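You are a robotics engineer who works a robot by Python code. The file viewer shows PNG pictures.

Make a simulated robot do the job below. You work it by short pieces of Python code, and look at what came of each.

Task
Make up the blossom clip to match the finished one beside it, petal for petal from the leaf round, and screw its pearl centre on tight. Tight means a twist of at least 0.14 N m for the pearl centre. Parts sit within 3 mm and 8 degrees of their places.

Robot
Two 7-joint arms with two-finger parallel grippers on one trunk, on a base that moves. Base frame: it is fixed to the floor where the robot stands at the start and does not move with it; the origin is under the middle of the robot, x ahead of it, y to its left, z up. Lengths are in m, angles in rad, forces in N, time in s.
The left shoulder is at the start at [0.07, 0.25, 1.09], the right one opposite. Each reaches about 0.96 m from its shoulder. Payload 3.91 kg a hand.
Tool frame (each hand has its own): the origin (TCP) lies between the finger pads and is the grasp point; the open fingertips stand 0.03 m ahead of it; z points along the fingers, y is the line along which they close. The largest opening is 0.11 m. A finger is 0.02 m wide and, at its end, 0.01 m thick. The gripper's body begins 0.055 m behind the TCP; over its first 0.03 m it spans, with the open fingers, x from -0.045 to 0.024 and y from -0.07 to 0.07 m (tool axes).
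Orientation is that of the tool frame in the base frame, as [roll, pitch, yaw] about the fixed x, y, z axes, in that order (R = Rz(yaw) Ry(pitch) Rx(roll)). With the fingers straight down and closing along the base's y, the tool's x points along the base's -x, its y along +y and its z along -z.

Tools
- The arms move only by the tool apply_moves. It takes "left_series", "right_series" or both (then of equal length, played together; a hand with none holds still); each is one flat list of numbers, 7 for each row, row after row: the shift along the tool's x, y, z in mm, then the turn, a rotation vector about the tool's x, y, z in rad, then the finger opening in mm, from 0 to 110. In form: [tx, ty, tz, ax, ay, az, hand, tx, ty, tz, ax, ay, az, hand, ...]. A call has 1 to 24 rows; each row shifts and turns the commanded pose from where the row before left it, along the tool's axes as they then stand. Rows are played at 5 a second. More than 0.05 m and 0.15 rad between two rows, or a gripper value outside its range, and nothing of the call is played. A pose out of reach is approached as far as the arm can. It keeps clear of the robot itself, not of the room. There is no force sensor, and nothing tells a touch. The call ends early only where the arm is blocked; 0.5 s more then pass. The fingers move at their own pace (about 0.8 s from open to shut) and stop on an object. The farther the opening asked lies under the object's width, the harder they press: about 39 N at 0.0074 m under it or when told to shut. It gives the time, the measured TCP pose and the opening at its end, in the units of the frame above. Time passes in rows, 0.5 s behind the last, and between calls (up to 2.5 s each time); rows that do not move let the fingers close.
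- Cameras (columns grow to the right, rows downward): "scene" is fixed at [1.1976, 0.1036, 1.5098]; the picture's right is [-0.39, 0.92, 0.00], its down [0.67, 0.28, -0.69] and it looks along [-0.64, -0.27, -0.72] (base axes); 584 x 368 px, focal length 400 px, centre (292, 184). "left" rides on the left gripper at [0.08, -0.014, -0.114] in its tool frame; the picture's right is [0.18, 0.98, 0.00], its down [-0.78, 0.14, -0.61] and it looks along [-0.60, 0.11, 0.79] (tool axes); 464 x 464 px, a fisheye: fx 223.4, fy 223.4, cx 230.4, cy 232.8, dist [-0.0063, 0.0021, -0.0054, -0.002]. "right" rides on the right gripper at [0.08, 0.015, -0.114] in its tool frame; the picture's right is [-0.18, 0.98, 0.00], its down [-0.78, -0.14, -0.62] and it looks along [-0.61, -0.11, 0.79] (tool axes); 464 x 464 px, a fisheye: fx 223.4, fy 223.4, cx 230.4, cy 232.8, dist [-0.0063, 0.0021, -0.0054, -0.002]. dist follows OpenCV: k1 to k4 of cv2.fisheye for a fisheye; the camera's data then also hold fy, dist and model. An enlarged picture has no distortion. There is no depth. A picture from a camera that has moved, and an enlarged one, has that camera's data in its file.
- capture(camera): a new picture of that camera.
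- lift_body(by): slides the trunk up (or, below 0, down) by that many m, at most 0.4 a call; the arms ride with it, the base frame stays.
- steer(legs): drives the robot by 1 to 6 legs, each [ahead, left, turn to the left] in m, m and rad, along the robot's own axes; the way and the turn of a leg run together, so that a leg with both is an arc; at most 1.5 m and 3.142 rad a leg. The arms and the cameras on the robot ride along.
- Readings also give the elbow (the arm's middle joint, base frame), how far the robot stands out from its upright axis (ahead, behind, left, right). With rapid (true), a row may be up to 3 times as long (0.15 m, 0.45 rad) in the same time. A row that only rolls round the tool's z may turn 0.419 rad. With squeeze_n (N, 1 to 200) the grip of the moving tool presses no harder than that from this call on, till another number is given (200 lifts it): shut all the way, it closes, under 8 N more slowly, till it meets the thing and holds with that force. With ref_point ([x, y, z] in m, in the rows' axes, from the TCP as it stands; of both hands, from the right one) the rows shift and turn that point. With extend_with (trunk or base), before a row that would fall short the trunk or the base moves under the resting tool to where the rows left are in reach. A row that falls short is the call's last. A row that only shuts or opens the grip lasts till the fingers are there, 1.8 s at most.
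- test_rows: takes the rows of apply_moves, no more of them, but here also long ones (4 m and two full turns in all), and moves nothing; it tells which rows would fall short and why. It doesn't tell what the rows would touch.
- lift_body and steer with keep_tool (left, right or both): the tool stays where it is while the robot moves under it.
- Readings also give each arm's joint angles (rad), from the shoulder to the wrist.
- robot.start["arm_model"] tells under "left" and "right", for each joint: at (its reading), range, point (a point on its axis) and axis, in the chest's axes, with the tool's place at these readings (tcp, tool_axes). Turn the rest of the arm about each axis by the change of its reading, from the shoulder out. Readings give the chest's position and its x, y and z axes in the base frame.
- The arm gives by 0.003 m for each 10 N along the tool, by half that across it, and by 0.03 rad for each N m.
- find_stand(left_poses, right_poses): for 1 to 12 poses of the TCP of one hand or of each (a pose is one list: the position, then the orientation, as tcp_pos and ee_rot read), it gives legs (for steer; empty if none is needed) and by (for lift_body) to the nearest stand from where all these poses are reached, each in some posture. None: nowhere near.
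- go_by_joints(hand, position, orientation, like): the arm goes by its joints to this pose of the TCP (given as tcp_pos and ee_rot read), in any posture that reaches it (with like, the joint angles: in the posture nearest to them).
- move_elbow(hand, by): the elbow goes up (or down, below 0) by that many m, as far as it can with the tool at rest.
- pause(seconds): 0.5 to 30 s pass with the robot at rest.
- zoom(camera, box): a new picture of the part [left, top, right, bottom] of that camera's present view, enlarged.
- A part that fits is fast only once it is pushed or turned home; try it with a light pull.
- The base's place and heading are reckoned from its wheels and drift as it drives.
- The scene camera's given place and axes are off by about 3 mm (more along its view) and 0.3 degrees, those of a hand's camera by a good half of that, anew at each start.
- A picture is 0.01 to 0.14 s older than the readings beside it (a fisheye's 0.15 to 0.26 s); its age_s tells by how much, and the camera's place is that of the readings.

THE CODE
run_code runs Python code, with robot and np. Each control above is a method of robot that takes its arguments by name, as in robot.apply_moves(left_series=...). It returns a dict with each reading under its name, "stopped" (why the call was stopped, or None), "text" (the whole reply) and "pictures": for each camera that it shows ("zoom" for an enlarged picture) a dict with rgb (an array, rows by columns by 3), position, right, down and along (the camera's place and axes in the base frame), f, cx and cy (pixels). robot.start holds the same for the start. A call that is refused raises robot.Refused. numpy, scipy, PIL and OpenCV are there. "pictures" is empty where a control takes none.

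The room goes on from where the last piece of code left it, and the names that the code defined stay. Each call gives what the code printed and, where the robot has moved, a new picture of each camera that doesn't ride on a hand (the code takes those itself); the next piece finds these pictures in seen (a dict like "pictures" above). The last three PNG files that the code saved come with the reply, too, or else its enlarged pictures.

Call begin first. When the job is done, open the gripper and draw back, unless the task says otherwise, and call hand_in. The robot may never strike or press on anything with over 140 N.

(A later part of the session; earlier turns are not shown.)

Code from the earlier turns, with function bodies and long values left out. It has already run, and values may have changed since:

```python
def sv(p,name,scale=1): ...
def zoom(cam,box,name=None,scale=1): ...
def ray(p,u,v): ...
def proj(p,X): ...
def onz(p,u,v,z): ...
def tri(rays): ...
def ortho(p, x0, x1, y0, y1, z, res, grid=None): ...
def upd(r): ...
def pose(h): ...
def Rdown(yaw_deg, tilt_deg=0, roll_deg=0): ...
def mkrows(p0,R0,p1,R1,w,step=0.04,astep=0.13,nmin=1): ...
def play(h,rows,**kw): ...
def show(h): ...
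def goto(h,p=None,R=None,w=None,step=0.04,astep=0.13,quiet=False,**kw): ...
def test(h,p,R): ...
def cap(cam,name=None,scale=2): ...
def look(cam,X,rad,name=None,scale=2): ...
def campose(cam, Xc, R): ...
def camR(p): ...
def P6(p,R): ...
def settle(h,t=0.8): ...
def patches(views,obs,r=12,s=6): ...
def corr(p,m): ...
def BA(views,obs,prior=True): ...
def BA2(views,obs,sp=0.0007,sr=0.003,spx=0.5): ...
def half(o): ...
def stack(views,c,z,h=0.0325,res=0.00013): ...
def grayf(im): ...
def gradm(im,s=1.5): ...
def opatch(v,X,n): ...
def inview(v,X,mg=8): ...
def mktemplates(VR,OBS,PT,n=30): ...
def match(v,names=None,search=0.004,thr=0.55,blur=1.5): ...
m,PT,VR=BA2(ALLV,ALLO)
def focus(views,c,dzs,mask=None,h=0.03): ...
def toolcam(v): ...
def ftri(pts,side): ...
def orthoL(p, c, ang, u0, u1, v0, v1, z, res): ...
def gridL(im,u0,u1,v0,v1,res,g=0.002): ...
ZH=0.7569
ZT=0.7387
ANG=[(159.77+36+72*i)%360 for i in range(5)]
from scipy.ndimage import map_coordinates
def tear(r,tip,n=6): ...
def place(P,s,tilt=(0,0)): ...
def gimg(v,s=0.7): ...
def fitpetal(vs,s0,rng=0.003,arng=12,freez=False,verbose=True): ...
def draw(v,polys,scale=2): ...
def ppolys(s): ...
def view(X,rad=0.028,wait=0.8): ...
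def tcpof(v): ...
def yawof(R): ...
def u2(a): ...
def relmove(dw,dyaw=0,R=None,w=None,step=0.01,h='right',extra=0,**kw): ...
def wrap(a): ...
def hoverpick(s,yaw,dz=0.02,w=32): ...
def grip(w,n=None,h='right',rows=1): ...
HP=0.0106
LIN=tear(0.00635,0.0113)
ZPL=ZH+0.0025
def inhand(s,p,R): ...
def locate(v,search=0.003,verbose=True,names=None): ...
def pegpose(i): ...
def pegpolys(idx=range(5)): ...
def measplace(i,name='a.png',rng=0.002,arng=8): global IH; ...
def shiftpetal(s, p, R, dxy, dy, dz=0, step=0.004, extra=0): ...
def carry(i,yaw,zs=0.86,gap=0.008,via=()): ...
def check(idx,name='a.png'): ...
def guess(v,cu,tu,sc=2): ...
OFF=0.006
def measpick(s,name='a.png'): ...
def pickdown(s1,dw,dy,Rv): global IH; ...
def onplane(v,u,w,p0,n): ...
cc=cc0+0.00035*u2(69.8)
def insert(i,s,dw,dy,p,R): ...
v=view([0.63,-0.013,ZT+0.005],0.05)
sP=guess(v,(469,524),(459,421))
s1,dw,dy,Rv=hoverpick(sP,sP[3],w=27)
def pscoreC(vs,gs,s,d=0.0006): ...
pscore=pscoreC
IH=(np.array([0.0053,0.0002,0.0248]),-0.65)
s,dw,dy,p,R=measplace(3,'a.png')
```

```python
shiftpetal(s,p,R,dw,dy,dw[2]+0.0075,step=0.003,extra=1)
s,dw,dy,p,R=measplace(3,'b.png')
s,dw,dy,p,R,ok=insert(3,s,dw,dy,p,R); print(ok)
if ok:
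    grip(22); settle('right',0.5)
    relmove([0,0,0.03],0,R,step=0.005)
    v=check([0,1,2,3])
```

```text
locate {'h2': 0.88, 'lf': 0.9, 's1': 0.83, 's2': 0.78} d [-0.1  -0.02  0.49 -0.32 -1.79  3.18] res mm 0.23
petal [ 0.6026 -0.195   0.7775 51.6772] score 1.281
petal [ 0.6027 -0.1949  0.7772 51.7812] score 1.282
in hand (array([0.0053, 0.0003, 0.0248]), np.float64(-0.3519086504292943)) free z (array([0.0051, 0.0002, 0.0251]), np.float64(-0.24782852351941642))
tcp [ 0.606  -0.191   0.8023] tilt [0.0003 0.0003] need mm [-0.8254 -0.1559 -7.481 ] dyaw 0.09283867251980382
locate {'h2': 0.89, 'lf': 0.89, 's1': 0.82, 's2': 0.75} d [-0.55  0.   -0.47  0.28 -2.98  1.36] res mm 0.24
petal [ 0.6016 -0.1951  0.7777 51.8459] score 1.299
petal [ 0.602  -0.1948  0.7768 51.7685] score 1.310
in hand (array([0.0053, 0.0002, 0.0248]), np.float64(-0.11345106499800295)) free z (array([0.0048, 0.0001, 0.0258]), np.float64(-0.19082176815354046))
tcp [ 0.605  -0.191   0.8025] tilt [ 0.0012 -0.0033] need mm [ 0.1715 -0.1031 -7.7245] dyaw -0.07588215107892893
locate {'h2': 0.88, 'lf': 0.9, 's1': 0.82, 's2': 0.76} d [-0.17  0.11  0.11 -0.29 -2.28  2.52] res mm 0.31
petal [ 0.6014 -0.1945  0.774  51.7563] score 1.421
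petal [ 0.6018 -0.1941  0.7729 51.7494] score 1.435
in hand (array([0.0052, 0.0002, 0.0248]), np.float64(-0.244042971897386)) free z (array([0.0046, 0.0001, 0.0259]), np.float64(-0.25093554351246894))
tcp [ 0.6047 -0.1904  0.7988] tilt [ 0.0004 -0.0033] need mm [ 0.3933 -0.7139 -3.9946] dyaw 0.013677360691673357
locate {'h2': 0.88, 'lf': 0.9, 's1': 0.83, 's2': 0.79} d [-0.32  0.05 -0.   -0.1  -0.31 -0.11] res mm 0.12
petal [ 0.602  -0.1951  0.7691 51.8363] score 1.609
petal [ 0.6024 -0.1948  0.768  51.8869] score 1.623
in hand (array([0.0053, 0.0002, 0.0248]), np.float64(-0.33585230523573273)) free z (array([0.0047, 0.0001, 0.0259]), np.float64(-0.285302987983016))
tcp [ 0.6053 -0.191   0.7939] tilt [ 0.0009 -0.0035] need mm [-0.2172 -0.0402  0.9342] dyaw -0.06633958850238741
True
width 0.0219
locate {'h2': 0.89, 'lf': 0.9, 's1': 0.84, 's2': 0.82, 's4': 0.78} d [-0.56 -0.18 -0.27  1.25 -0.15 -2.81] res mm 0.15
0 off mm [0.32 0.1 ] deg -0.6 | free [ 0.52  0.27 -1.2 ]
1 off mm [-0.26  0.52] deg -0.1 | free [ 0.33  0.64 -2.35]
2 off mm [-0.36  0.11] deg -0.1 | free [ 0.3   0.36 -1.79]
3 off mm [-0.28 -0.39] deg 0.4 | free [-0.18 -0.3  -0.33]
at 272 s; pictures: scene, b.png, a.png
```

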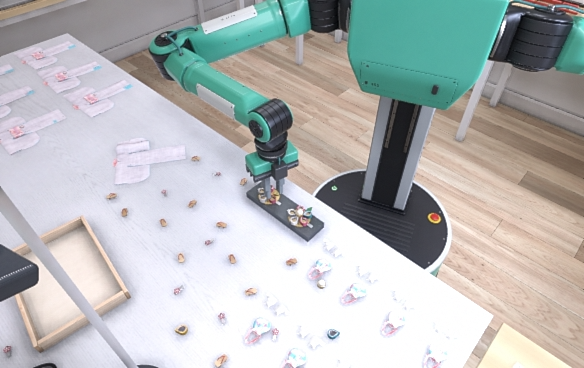

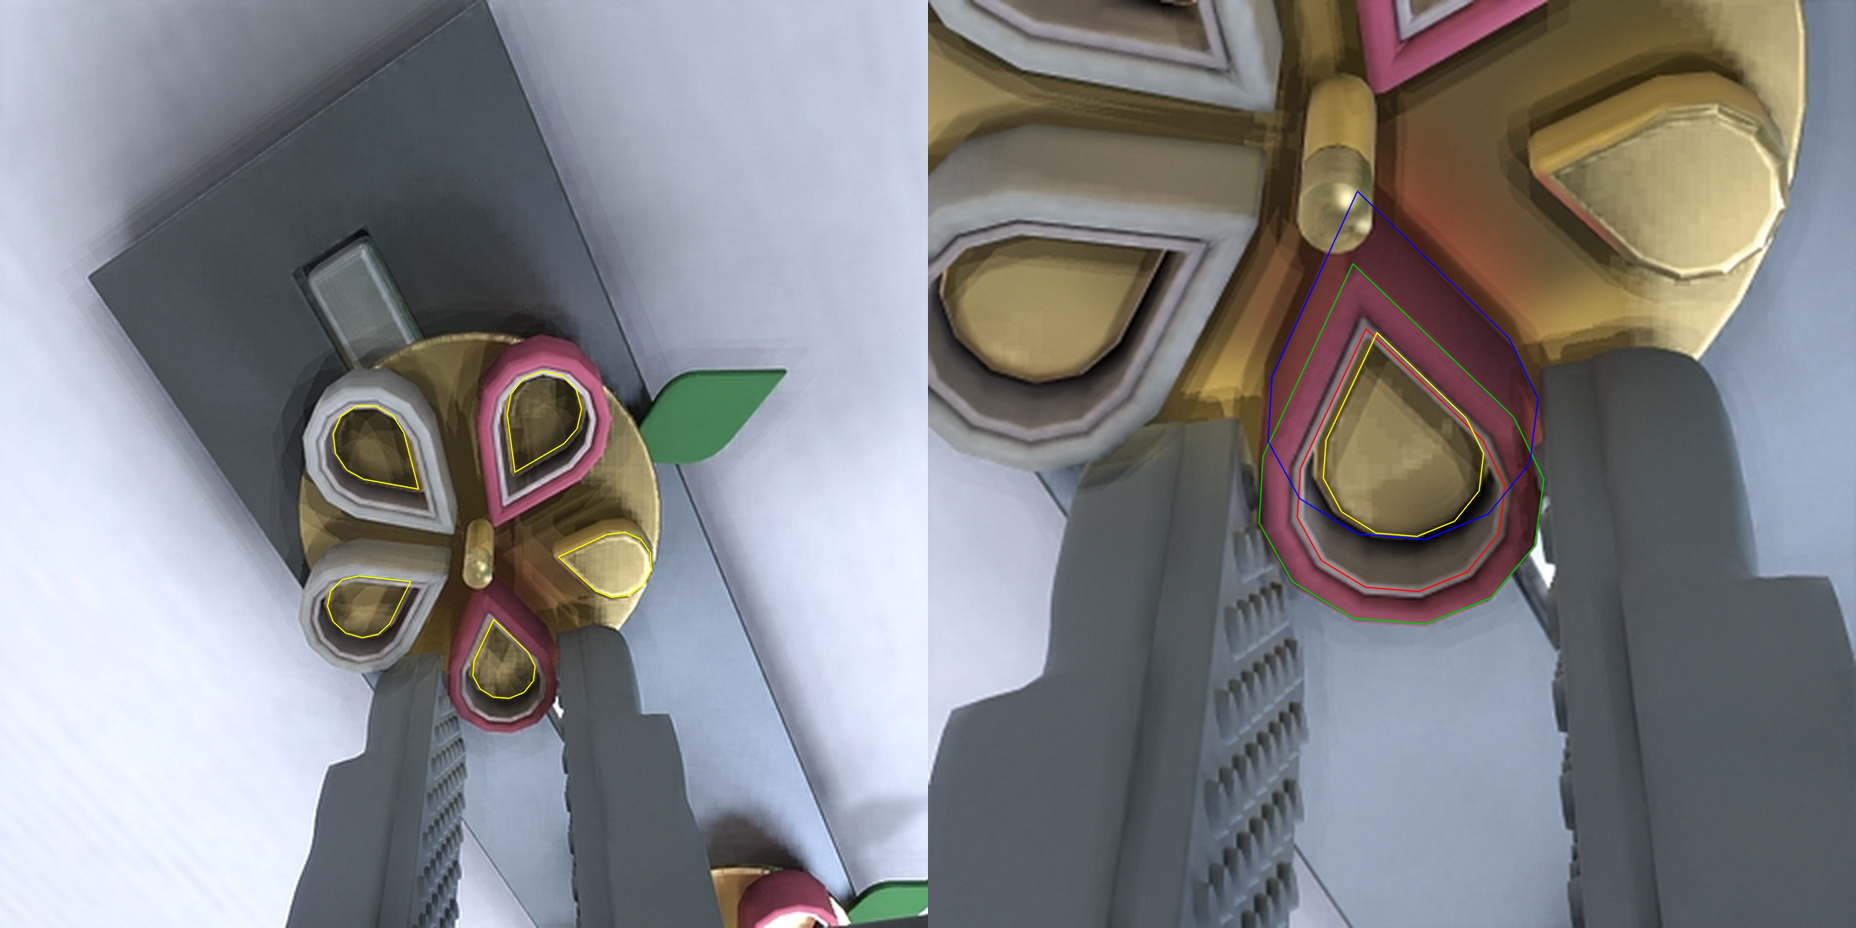

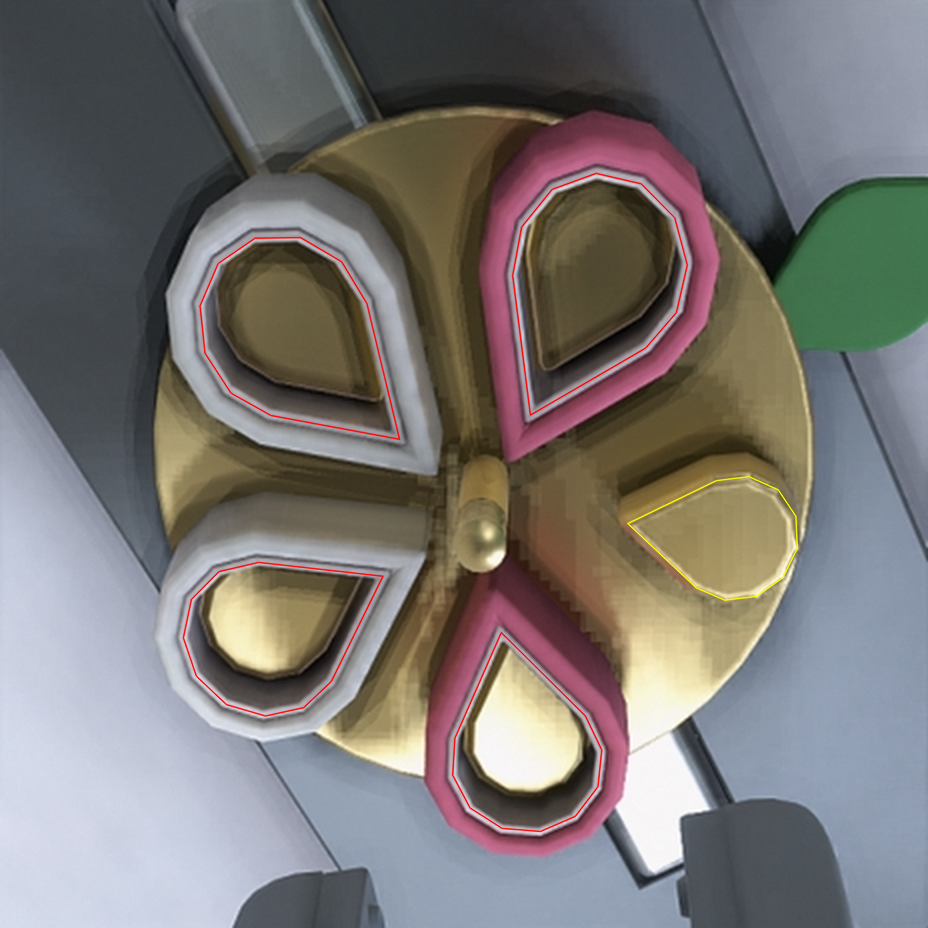

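```python
goto('right',[0.605,-0.19,0.88],quiet=True,w=30)
test('right',[0.865,0.05,0.77],Rdown(-55))
goto('right',[0.865,0.05,0.85],Rdown(-55))
v=view([0.862,0.053,ZT+0.005],0.05); sv(v,'a.png',2)
sv(ortho(v,0.81,0.91,0.0,0.10,ZT+0.004,0.00012,0.01),'b.png')
```

```text
every row is in reach
right t 276.3 pos [0.8663 0.0505 0.8505] yaw -54.81 z [-0.0066  0.0014 -1.    ] w 0.0296 q [ 1.4   0.02 -1.34  0.87 -1.84  1.63 -1.36]
at 277 s; pictures: scene, a.png, b.png
```

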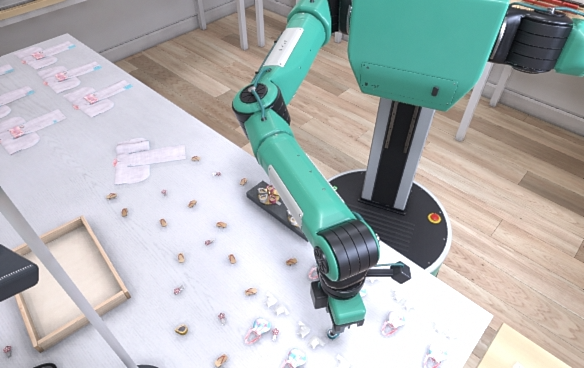

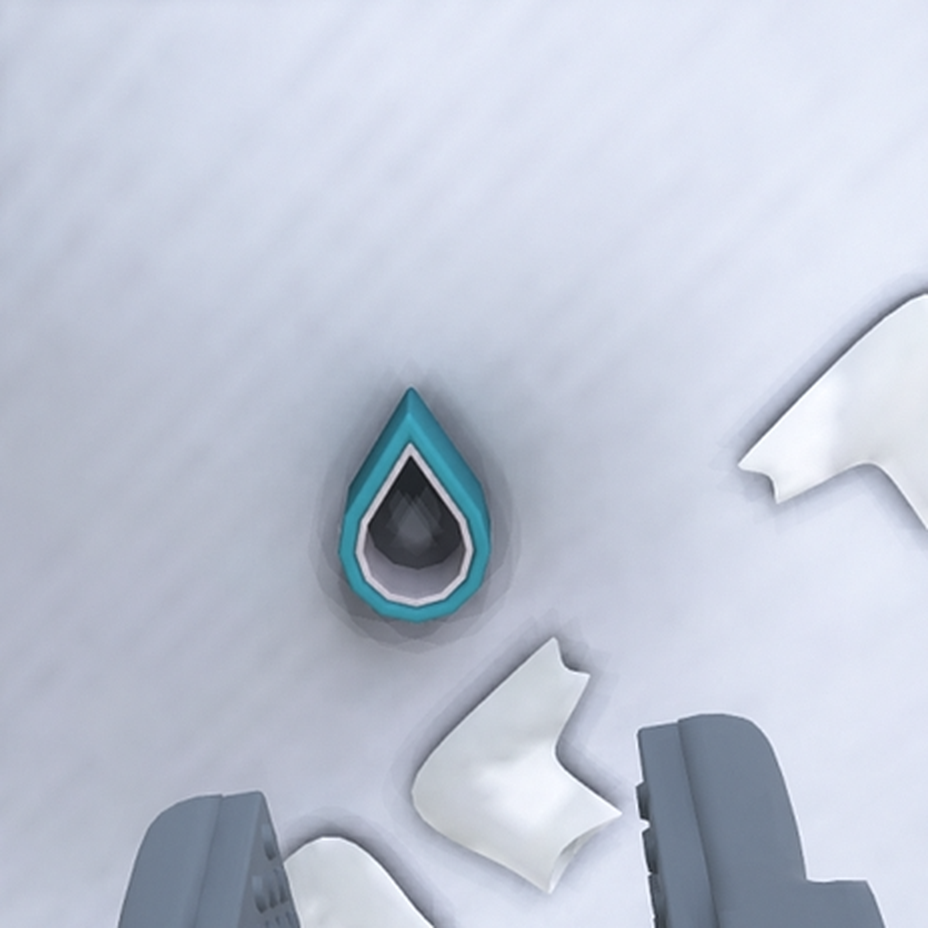

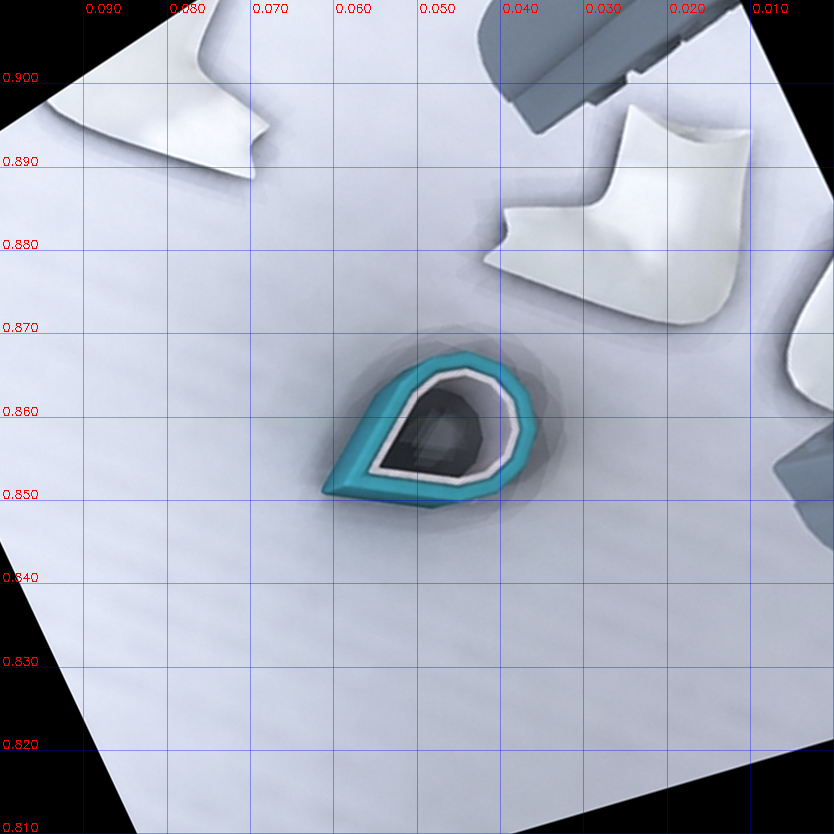

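```python
ZIH=0.0245
def measpick(s,name='a.png'):
    v=view(np.array(s[:3]))
    s1=fitpetal(v,[s[0],s[1],ZT+HP-0.0005,s[3]],rng=0.003,arng=8,verbose=False)
    s2=fitpetal(v,s1,rng=0.0005,arng=0,freez=True)
    if abs(s2[2]-s1[2])<0.0025: s1=0.5*s1+0.5*s2
    p,R=tcpof(v)
    tgt=np.array([s1[0],s1[1],s1[2]+ZIH])+OFF*u2(s1[3])
    dy=wrap(2*(s1[3]-yawof(R)))/2
    print('tcp(cam)',p,'tilt',R.as_matrix()[:2,2],'in hand',inhand(s1,p,R),'\n need mm',(tgt-p)*1000,'dyaw %.2f'%dy)
    sv(draw(v,ppolys(s1)),name)
    return s1,tgt-p,dy,R
sT=guess(v,(415,550),(411,449))
s1,dw,dy,Rv=hoverpick(sT,sT[3],w=25)
if np.abs(dw[:2]).max()<0.004: s=pickdown(s1,dw,dy,Rv)
```

```text
petal [  0.858    0.0471   0.7493 -63.5525] score 1.532
right t 279.4 pos [0.8622 0.0422 0.7894] yaw -63.57 z [-0.0041 -0.002  -1.    ] w 0.0249 q [ 1.32  0.03 -1.38  0.87 -1.88  1.55 -1.22]
petal [  0.8599   0.0478   0.7479 -63.3818] score 1.535
tcp(cam) [0.8622 0.0433 0.7903] tilt [-0.003  -0.0039] in hand (array([0.0054, 0.0002, 0.0419]), np.float64(0.11273553054601848)) 
 need mm [  0.3151  -0.6499 -17.4301] dyaw 0.11
petal [  0.8589   0.0473   0.7479 -63.5197] score 1.489
tcp(cam) [0.8618 0.0418 0.7727] tilt [-0.0025 -0.0029] in hand (array([ 0.0065, -0.    ,  0.0243]), np.float64(0.03652710661569358)) 
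 need mm [-0.3326  0.4051  0.1507] dyaw 0.04
width 0.017
petal [  0.8579   0.0486   0.7481 -64.5707] score 1.403
tcp(cam) [0.8606 0.043  0.772 ] tilt [-0.0004 -0.0041] in hand (array([0.0065, 0.0002, 0.0235]), np.float64(-1.5359482055693263)) 
 need mm [-0.1837  0.3816  0.9716] dyaw -1.54
petal [  0.8597   0.0491   0.7684 -64.5811] score 0.632
petal [  0.8596   0.0497   0.7694 -64.5504] score 0.648
IH (array([0.0063, 0.0001, 0.0241]), np.float64(-1.4996598329521476)) 0.017
at 287 s; pictures: scene, b.png, c.png, a.png
```

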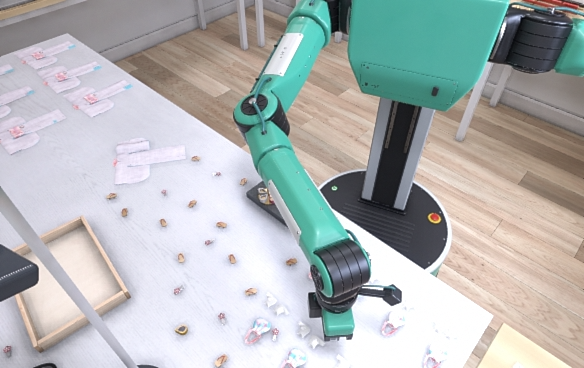

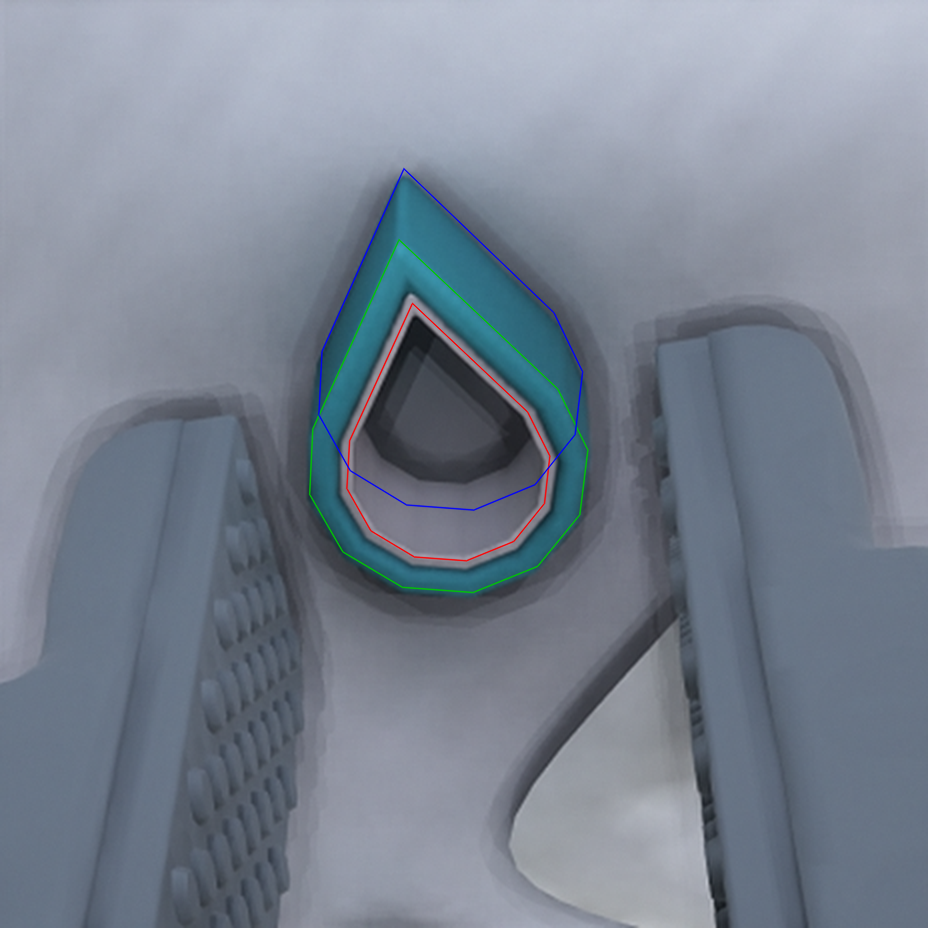

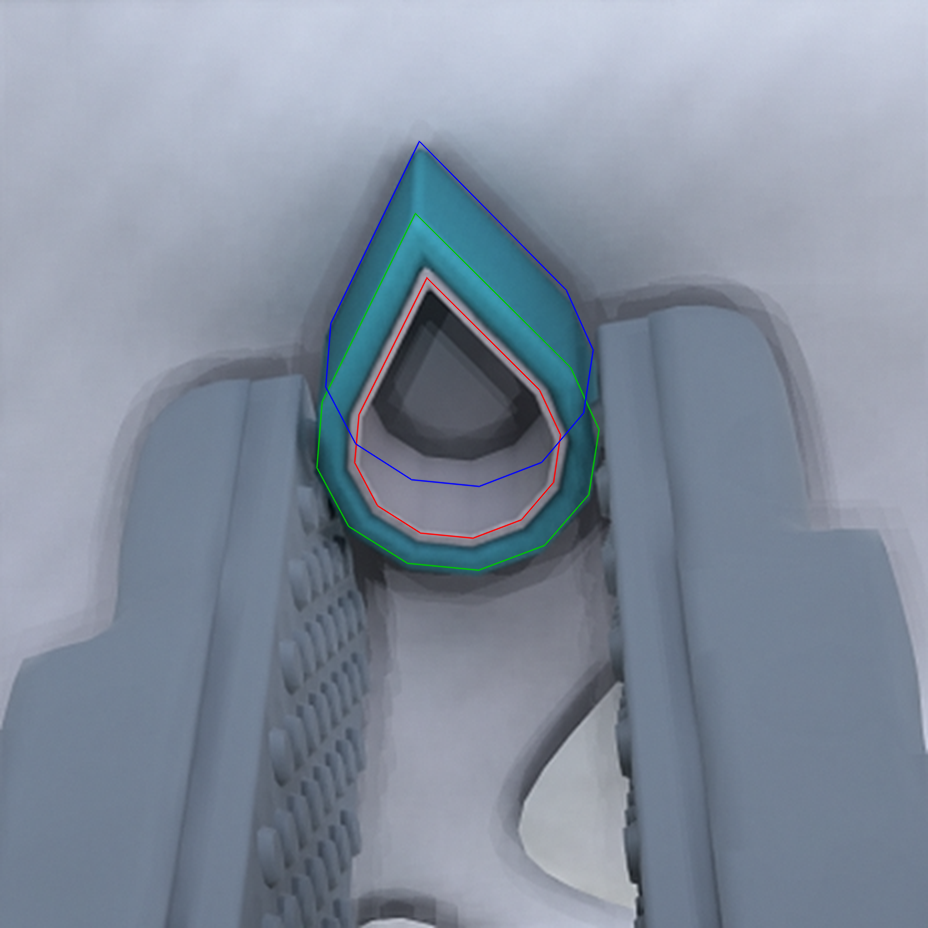

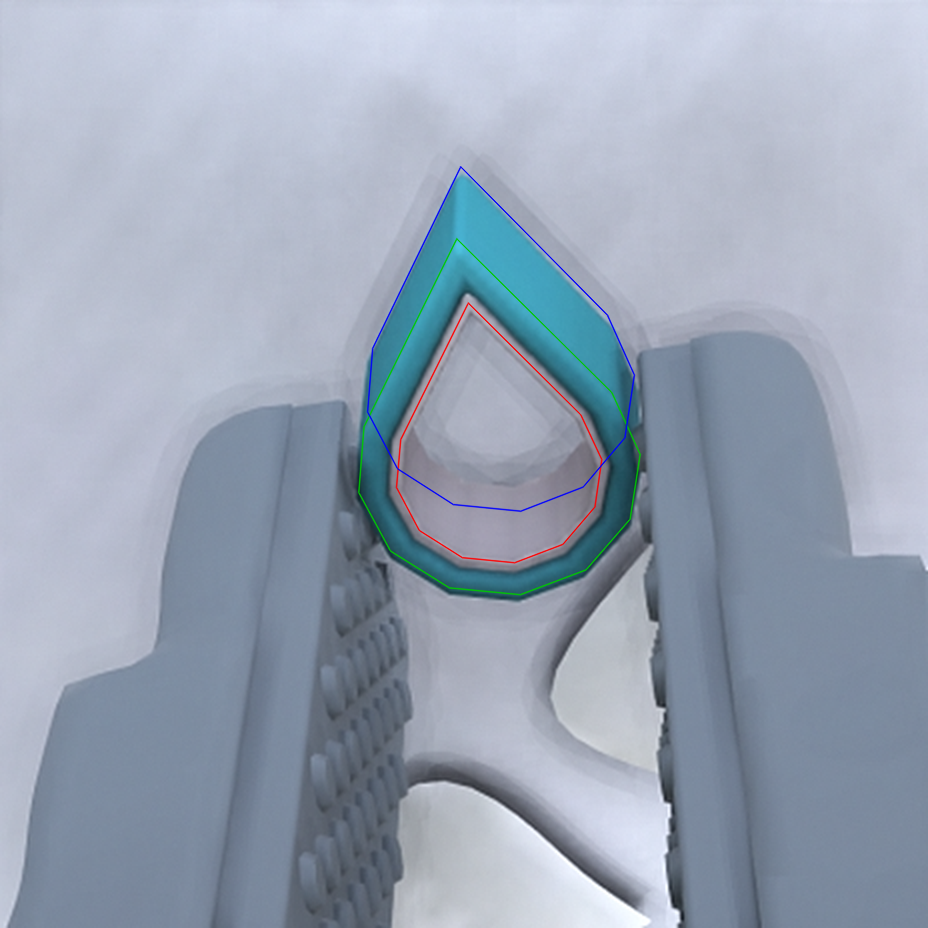

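```python
IH=(np.array([0.0064,0.0002,0.0237]),-1.5)
carry(4,ANG[4]-360-IH[1],via=(-150,))
s,dw,dy,p,R=measplace(4,'a.png')
```

```text
right t 295.8 pos [ 0.5744 -0.1888  0.8091] yaw 125.45 z [ 0.0002 -0.0048 -1.    ] w 0.017 q [ 1.03  0.91 -1.23  2.21 -1.89  1.69  2.17]
locate {'h1': 0.79, 'lf': 0.91, 's1': 0.88, 's2': 0.83, 's3': 0.85, 's4': 0.84, 's5': 0.88, 's6': 0.71} d [-0.03 -0.19  0.47 -0.51 -0.24  0.73] res mm 1.03
petal [  0.5777  -0.1936   0.7837 123.3979] score 0.812
petal [  0.5775  -0.1931   0.7829 123.4894] score 0.826
in hand (array([0.0062, 0.0001, 0.0237]), np.float64(-2.0465965552869534)) free z (array([ 0.0057, -0.    ,  0.0246]), np.float64(-1.955060912699821))
tcp [ 0.5741 -0.1883  0.8074] tilt [-0.0006 -0.0064] need mm [ -0.1113  -0.6858 -13.7508] dyaw 0.37212270808984727
at 297 s; pictures: scene, a.png
```

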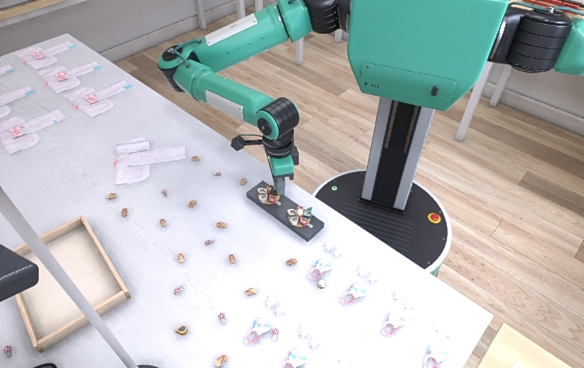

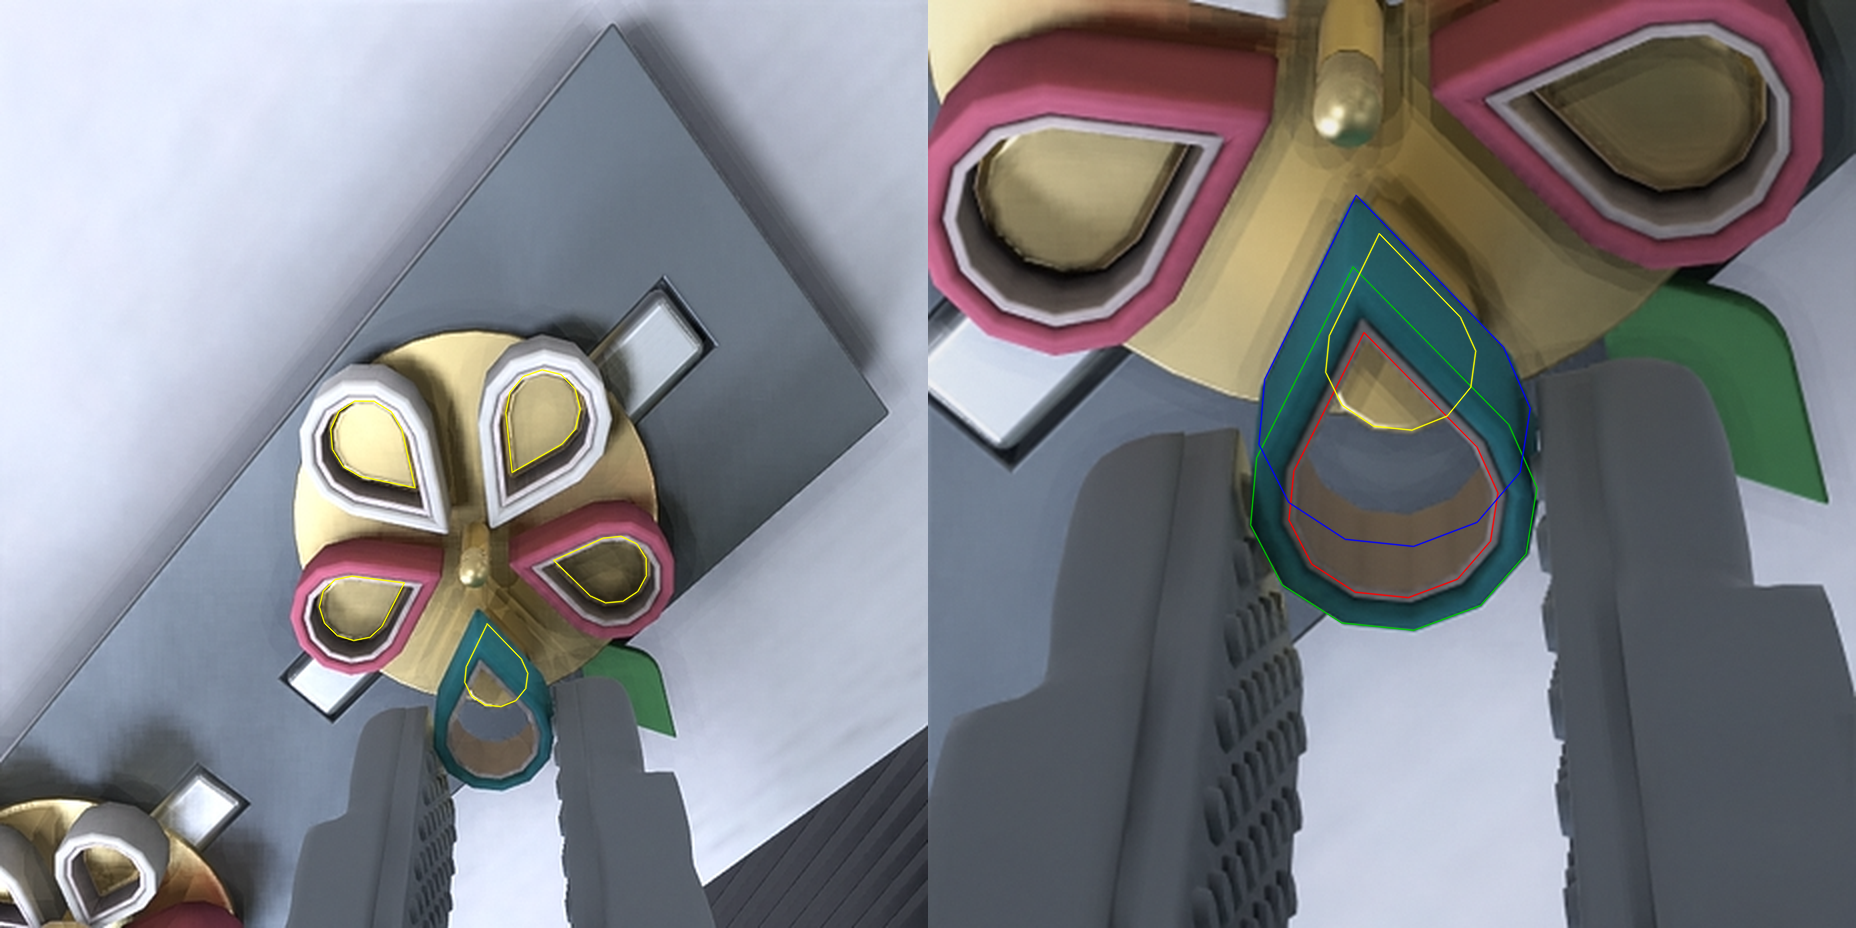

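```python
IH=(np.array([0.0061,0.0001,0.024]),-1.9)
shiftpetal(s,p,R,dw,dy,dw[2]+0.0075,step=0.003,extra=1)
s,dw,dy,p,R=measplace(4,'b.png')
s,dw,dy,p,R,ok=insert(4,s,dw,dy,p,R); print(ok)
if ok:
    grip(22); settle('right',0.5)
    relmove([0,0,0.03],0,R,step=0.005)
    v=check([0,1,2,3,4])
```

```text
locate {'h1': 0.79, 'lf': 0.9, 's1': 0.87, 's2': 0.83, 's3': 0.85, 's4': 0.84, 's5': 0.87, 's6': 0.73} d [ 0.21  0.14  0.5  -1.2   0.19  1.22] res mm 1.02
petal [  0.5768  -0.194    0.7782 123.4857] score 1.183
petal [  0.5767  -0.1937   0.7776 123.5176] score 1.189
in hand (array([0.0061, 0.    , 0.024 ]), np.float64(-1.9546527629663615)) free z (array([ 0.0058, -0.    ,  0.0246]), np.float64(-1.9228389181983516))
tcp [ 0.5733 -0.1889  0.8021] tilt [-0.002  -0.0049] need mm [ 0.7527 -0.2424 -8.1615] dyaw 0.2842567486827079
locate {'h1': 0.79, 'lf': 0.8, 's1': 0.87, 's2': 0.83, 's3': 0.86, 's4': 0.85, 's5': 0.86, 's6': 0.72} d [ 1.14  0.21  0.89 -1.66  2.26  0.46] res mm 1.04
petal [  0.5773  -0.1934   0.7752 123.3085] score 1.257
petal [  0.5772  -0.1932   0.7749 123.3513] score 1.259
in hand (array([0.0061, 0.    , 0.024 ]), np.float64(-2.099519029030631)) free z (array([ 0.0059, -0.    ,  0.0243]), np.float64(-2.056692022127436))
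tcp [ 0.5738 -0.1883  0.7991] tilt [-0.0022 -0.004 ] need mm [ 0.3001 -0.875  -5.1565] dyaw 0.4614909107454821
locate {'h1': 0.79, 's1': 0.87, 's2': 0.82, 's3': 0.85, 's4': 0.85, 's5': 0.85, 's6': 0.72} d [ 1.24  0.29  0.92 -1.27  1.62  0.02] res mm 1.0
petal [  0.5774  -0.1938   0.775  123.9174] score 1.286
petal [  0.5773  -0.1936   0.7745 124.0487] score 1.290
in hand (array([0.0061, 0.    , 0.024 ]), np.float64(-1.986331415535858)) free z (array([ 0.0058, -0.    ,  0.0245]), np.float64(-1.85499931369435))
tcp [ 0.5737 -0.1888  0.799 ] tilt [ 0.0057 -0.0015] need mm [ 0.1273 -0.4396 -5.0022] dyaw -0.14738835174489395
locate {'h1': 0.79, 's1': 0.8, 's2': 0.87, 's3': 0.88, 's4': 0.86, 's5': 0.87, 's6': 0.73} d [ 0.11 -0.1   0.48 -0.24  0.61 -0.23] res mm 0.95
petal [  0.5778  -0.1944   0.7729 123.9722] score 1.337
petal [  0.5777  -0.1941   0.7722 124.095 ] score 1.344
in hand (array([0.0061, 0.0001, 0.024 ]), np.float64(-1.9771174087748022)) free z (array([ 0.0057, -0.    ,  0.0247]), np.float64(-1.8543750707191862))
tcp [ 0.5742 -0.1895  0.7969] tilt [0.005  0.0012] need mm [-0.2655  0.1607 -2.9306] dyaw -0.20224479479071533
locate {'h1': 0.79, 's1': 0.81, 's2': 0.87, 's3': 0.88, 's4': 0.88, 's5': 0.87, 's6': 0.73} d [0.48 0.04 0.55 0.03 1.05 0.67] res mm 0.96
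petal [  0.5777  -0.1947   0.769  123.7562] score 1.433
petal [  0.5776  -0.1945   0.7686 123.7932] score 1.436
in hand (array([0.0061, 0.0001, 0.024 ]), np.float64(-2.17643190310946)) free z (array([0.0058, 0.    , 0.0244]), np.float64(-2.1393557236592073))
tcp [ 0.5742 -0.1898  0.793 ] tilt [ 0.0007 -0.0005] need mm [-0.1738  0.4768  1.0263] dyaw 0.013844748091401016
True
width 0.0218
locate {'lf': 0.8, 's1': 0.81, 's2': 0.87, 's3': 0.86, 's4': 0.85, 's5': 0.86, 's6': 0.72} d [-1.42  0.44  1.27 -1.3  -0.4   0.23] res mm 0.94
0 off mm [ 0.57 -0.9 ] deg -0.1 | free [ 0.35 -0.64 -0.96]
1 off mm [ 0.13 -0.39] deg 0.1 | free [-0.08 -0.09 -1.73]
2 off mm [-0.01 -0.57] deg 0.5 | free [-0.03 -0.22 -1.48]
3 off mm [ 0.02 -1.04] deg 0.6 | free [ 0.01 -0.94 -0.27]
4 off mm [ 0.39 -1.16] deg 0.3 | free [ 0.35 -1.07 -0.25]
at 309 s; pictures: scene, b.png, a.png
```

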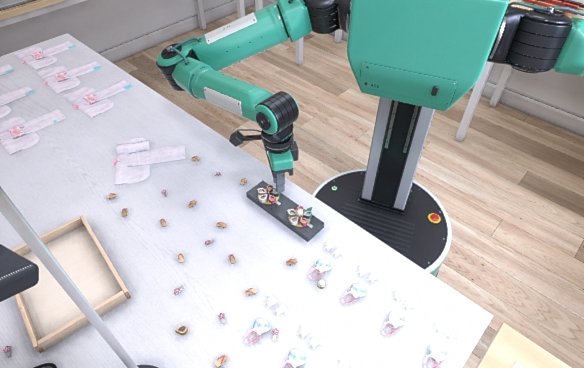

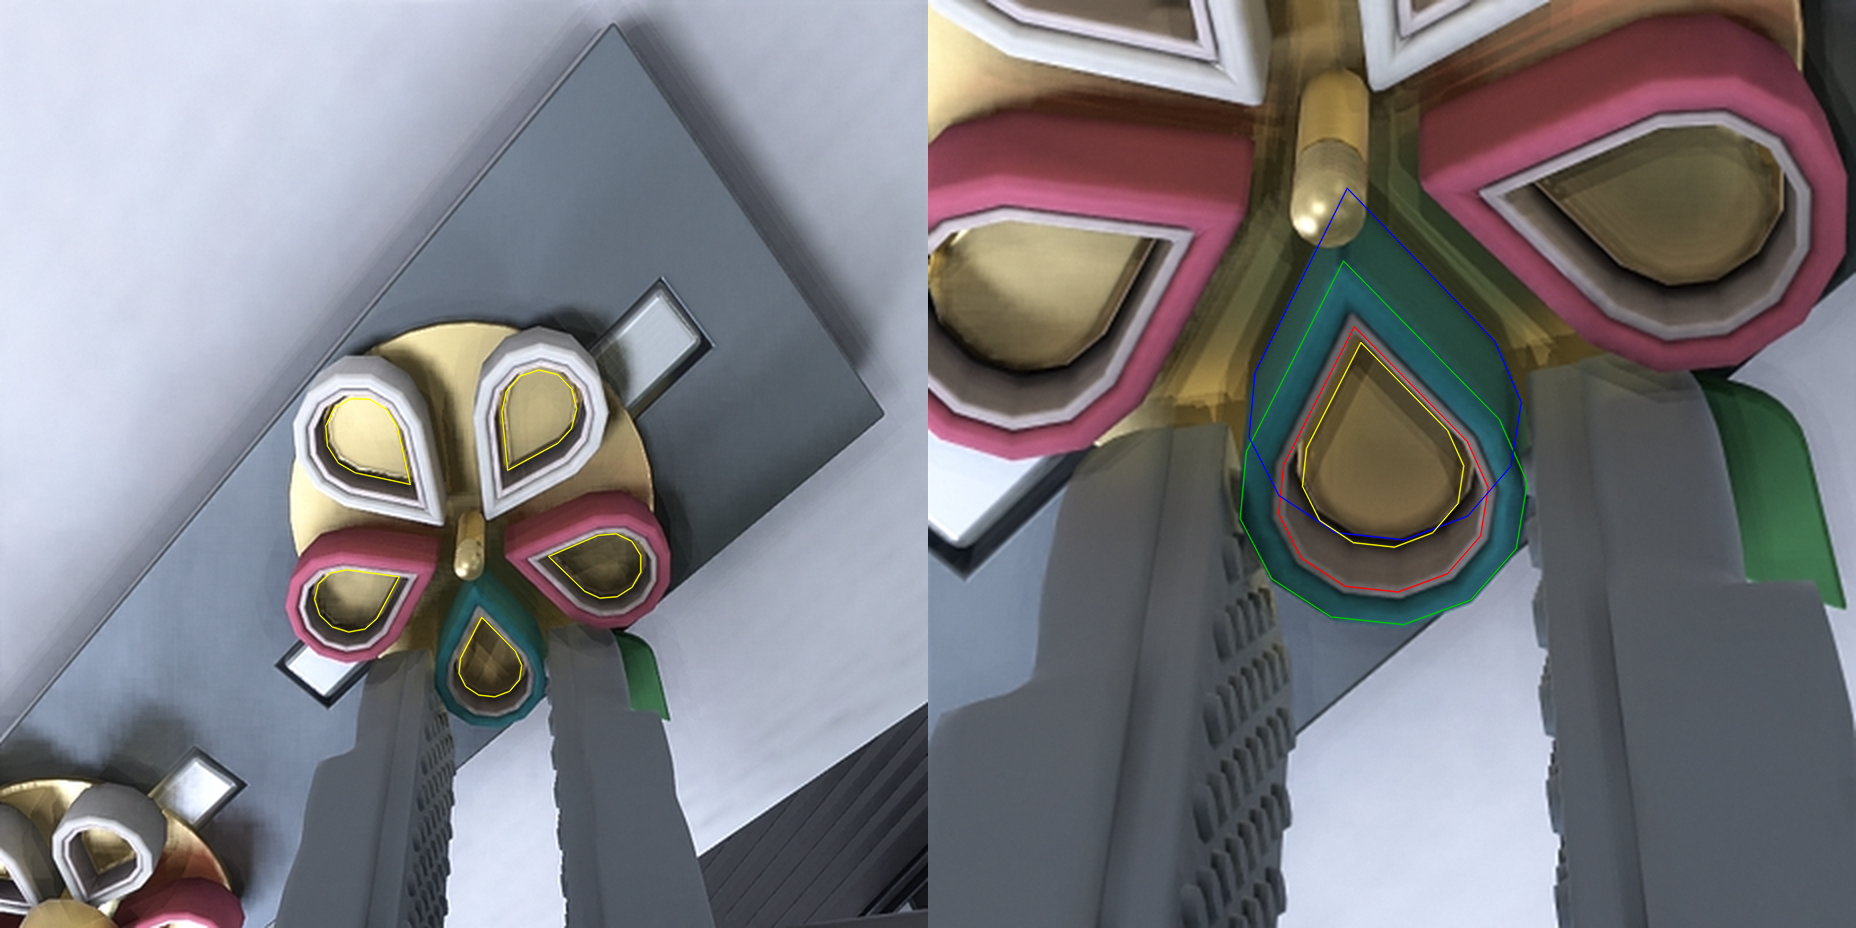

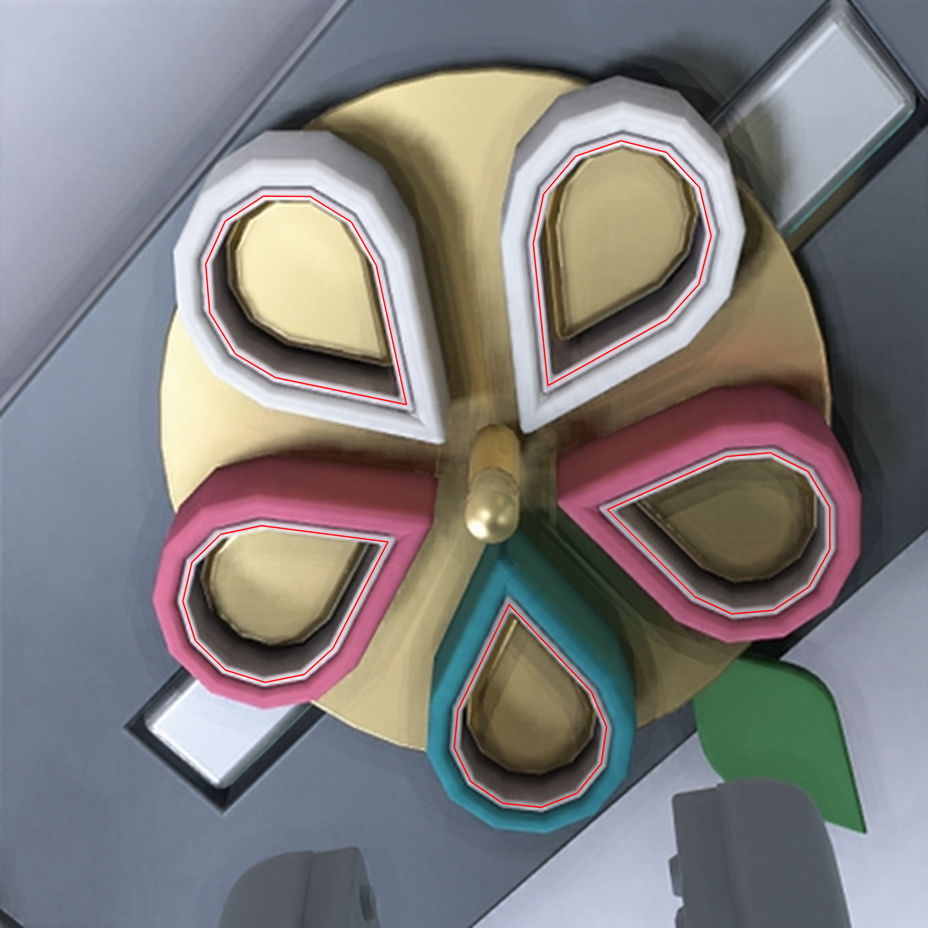

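```python
def viewpair(X=None,rad=0.034):
    v1=locate(view(cc+[0,0,0.004],0.06))
    z=look('right',cc+[0,0,0.008] if X is None else X,rad); v2=dict(z)
    for k in('position','right','down','along'): v2[k]=v1[k]
    return v1,v2
goto('right',[0.574,-0.19,0.835],w=60,quiet=True)
VP=[]
for yaw in (-240,-120,0):
    goto('right',[cc[0],cc[1],0.835],Rdown(yaw),quiet=True)
    v1,v2=viewpair(); VP.append(v2)
    o,sc=match(v1,thr=0.7); print({k:np.round((onz(v1,*o[k],PT[k][2])-PT[k])[:2]*1000,2).tolist() for k in o})
for i in range(5):
    t=pegpose(i); s=fitpetal(VP,[t[0],t[1],ZPL+HP,t[3]],rng=0.0005,arng=0,freez=True,verbose=False)
    print(i,np.round((s[:3]-[t[0],t[1],ZH])*1000,2),round(wrap(s[3]-t[3]),1))
for v,n in zip(VP,'abc'): sv(v,n+'.png',2)
```

```text
locate {'lf': 0.91, 's1': 0.78, 's2': 0.77, 's3': 0.87, 's4': 0.88, 's5': 0.84} d [-0.86 -0.1   1.05 -0.41  0.23 -0.88] res mm 0.79
{'lf': [0.16, -1.02], 's1': [0.0, 0.01], 's2': [-0.08, 0.11], 's3': [0.05, -0.03], 's4': [0.07, 0.01], 's5': [0.05, 0.11]}
locate {'h1': 0.79, 'lf': 0.87, 's1': 0.84, 's2': 0.75, 's3': 0.83, 's4': 0.81, 's5': 0.79} d [-0.34 -0.13 -0.52  0.42  0.46 -0.84] res mm 0.76
{'h1': [-0.1, 0.09], 'lf': [-0.13, -1.01], 's1': [-0.15, 0.17], 's2': [0.03, -0.03], 's3': [-0.04, 0.06], 's4': [0.03, -0.05], 's5': [0.02, -0.02]}
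locate {'h2': 0.91, 'lf': 0.89, 's1': 0.79, 's2': 0.75, 's3': 0.84, 's5': 0.86, 's6': 0.75} d [ 0.89 -0.93 -0.74  0.9  -0.86  0.33] res mm 1.14
{'h2': [-0.26, 0.14], 'lf': [0.2, -0.98], 's1': [-0.15, 0.05], 's2': [0.1, -0.19], 's3': [0.01, 0.09], 's5': [-0.03, -0.0], 's6': [0.02, 0.04]}
0 [ 0.53 -0.76 12.98] -0.3
1 [ 0.11 -0.31 13.08] 0.2
2 [-0.01 -0.52 13.06] 0.2
3 [ 0.03 -0.9  13.02] 0.6
4 [ 0.37 -1.03 12.97] 0.3
at 320 s; pictures: scene, a.png, b.png, c.png
```

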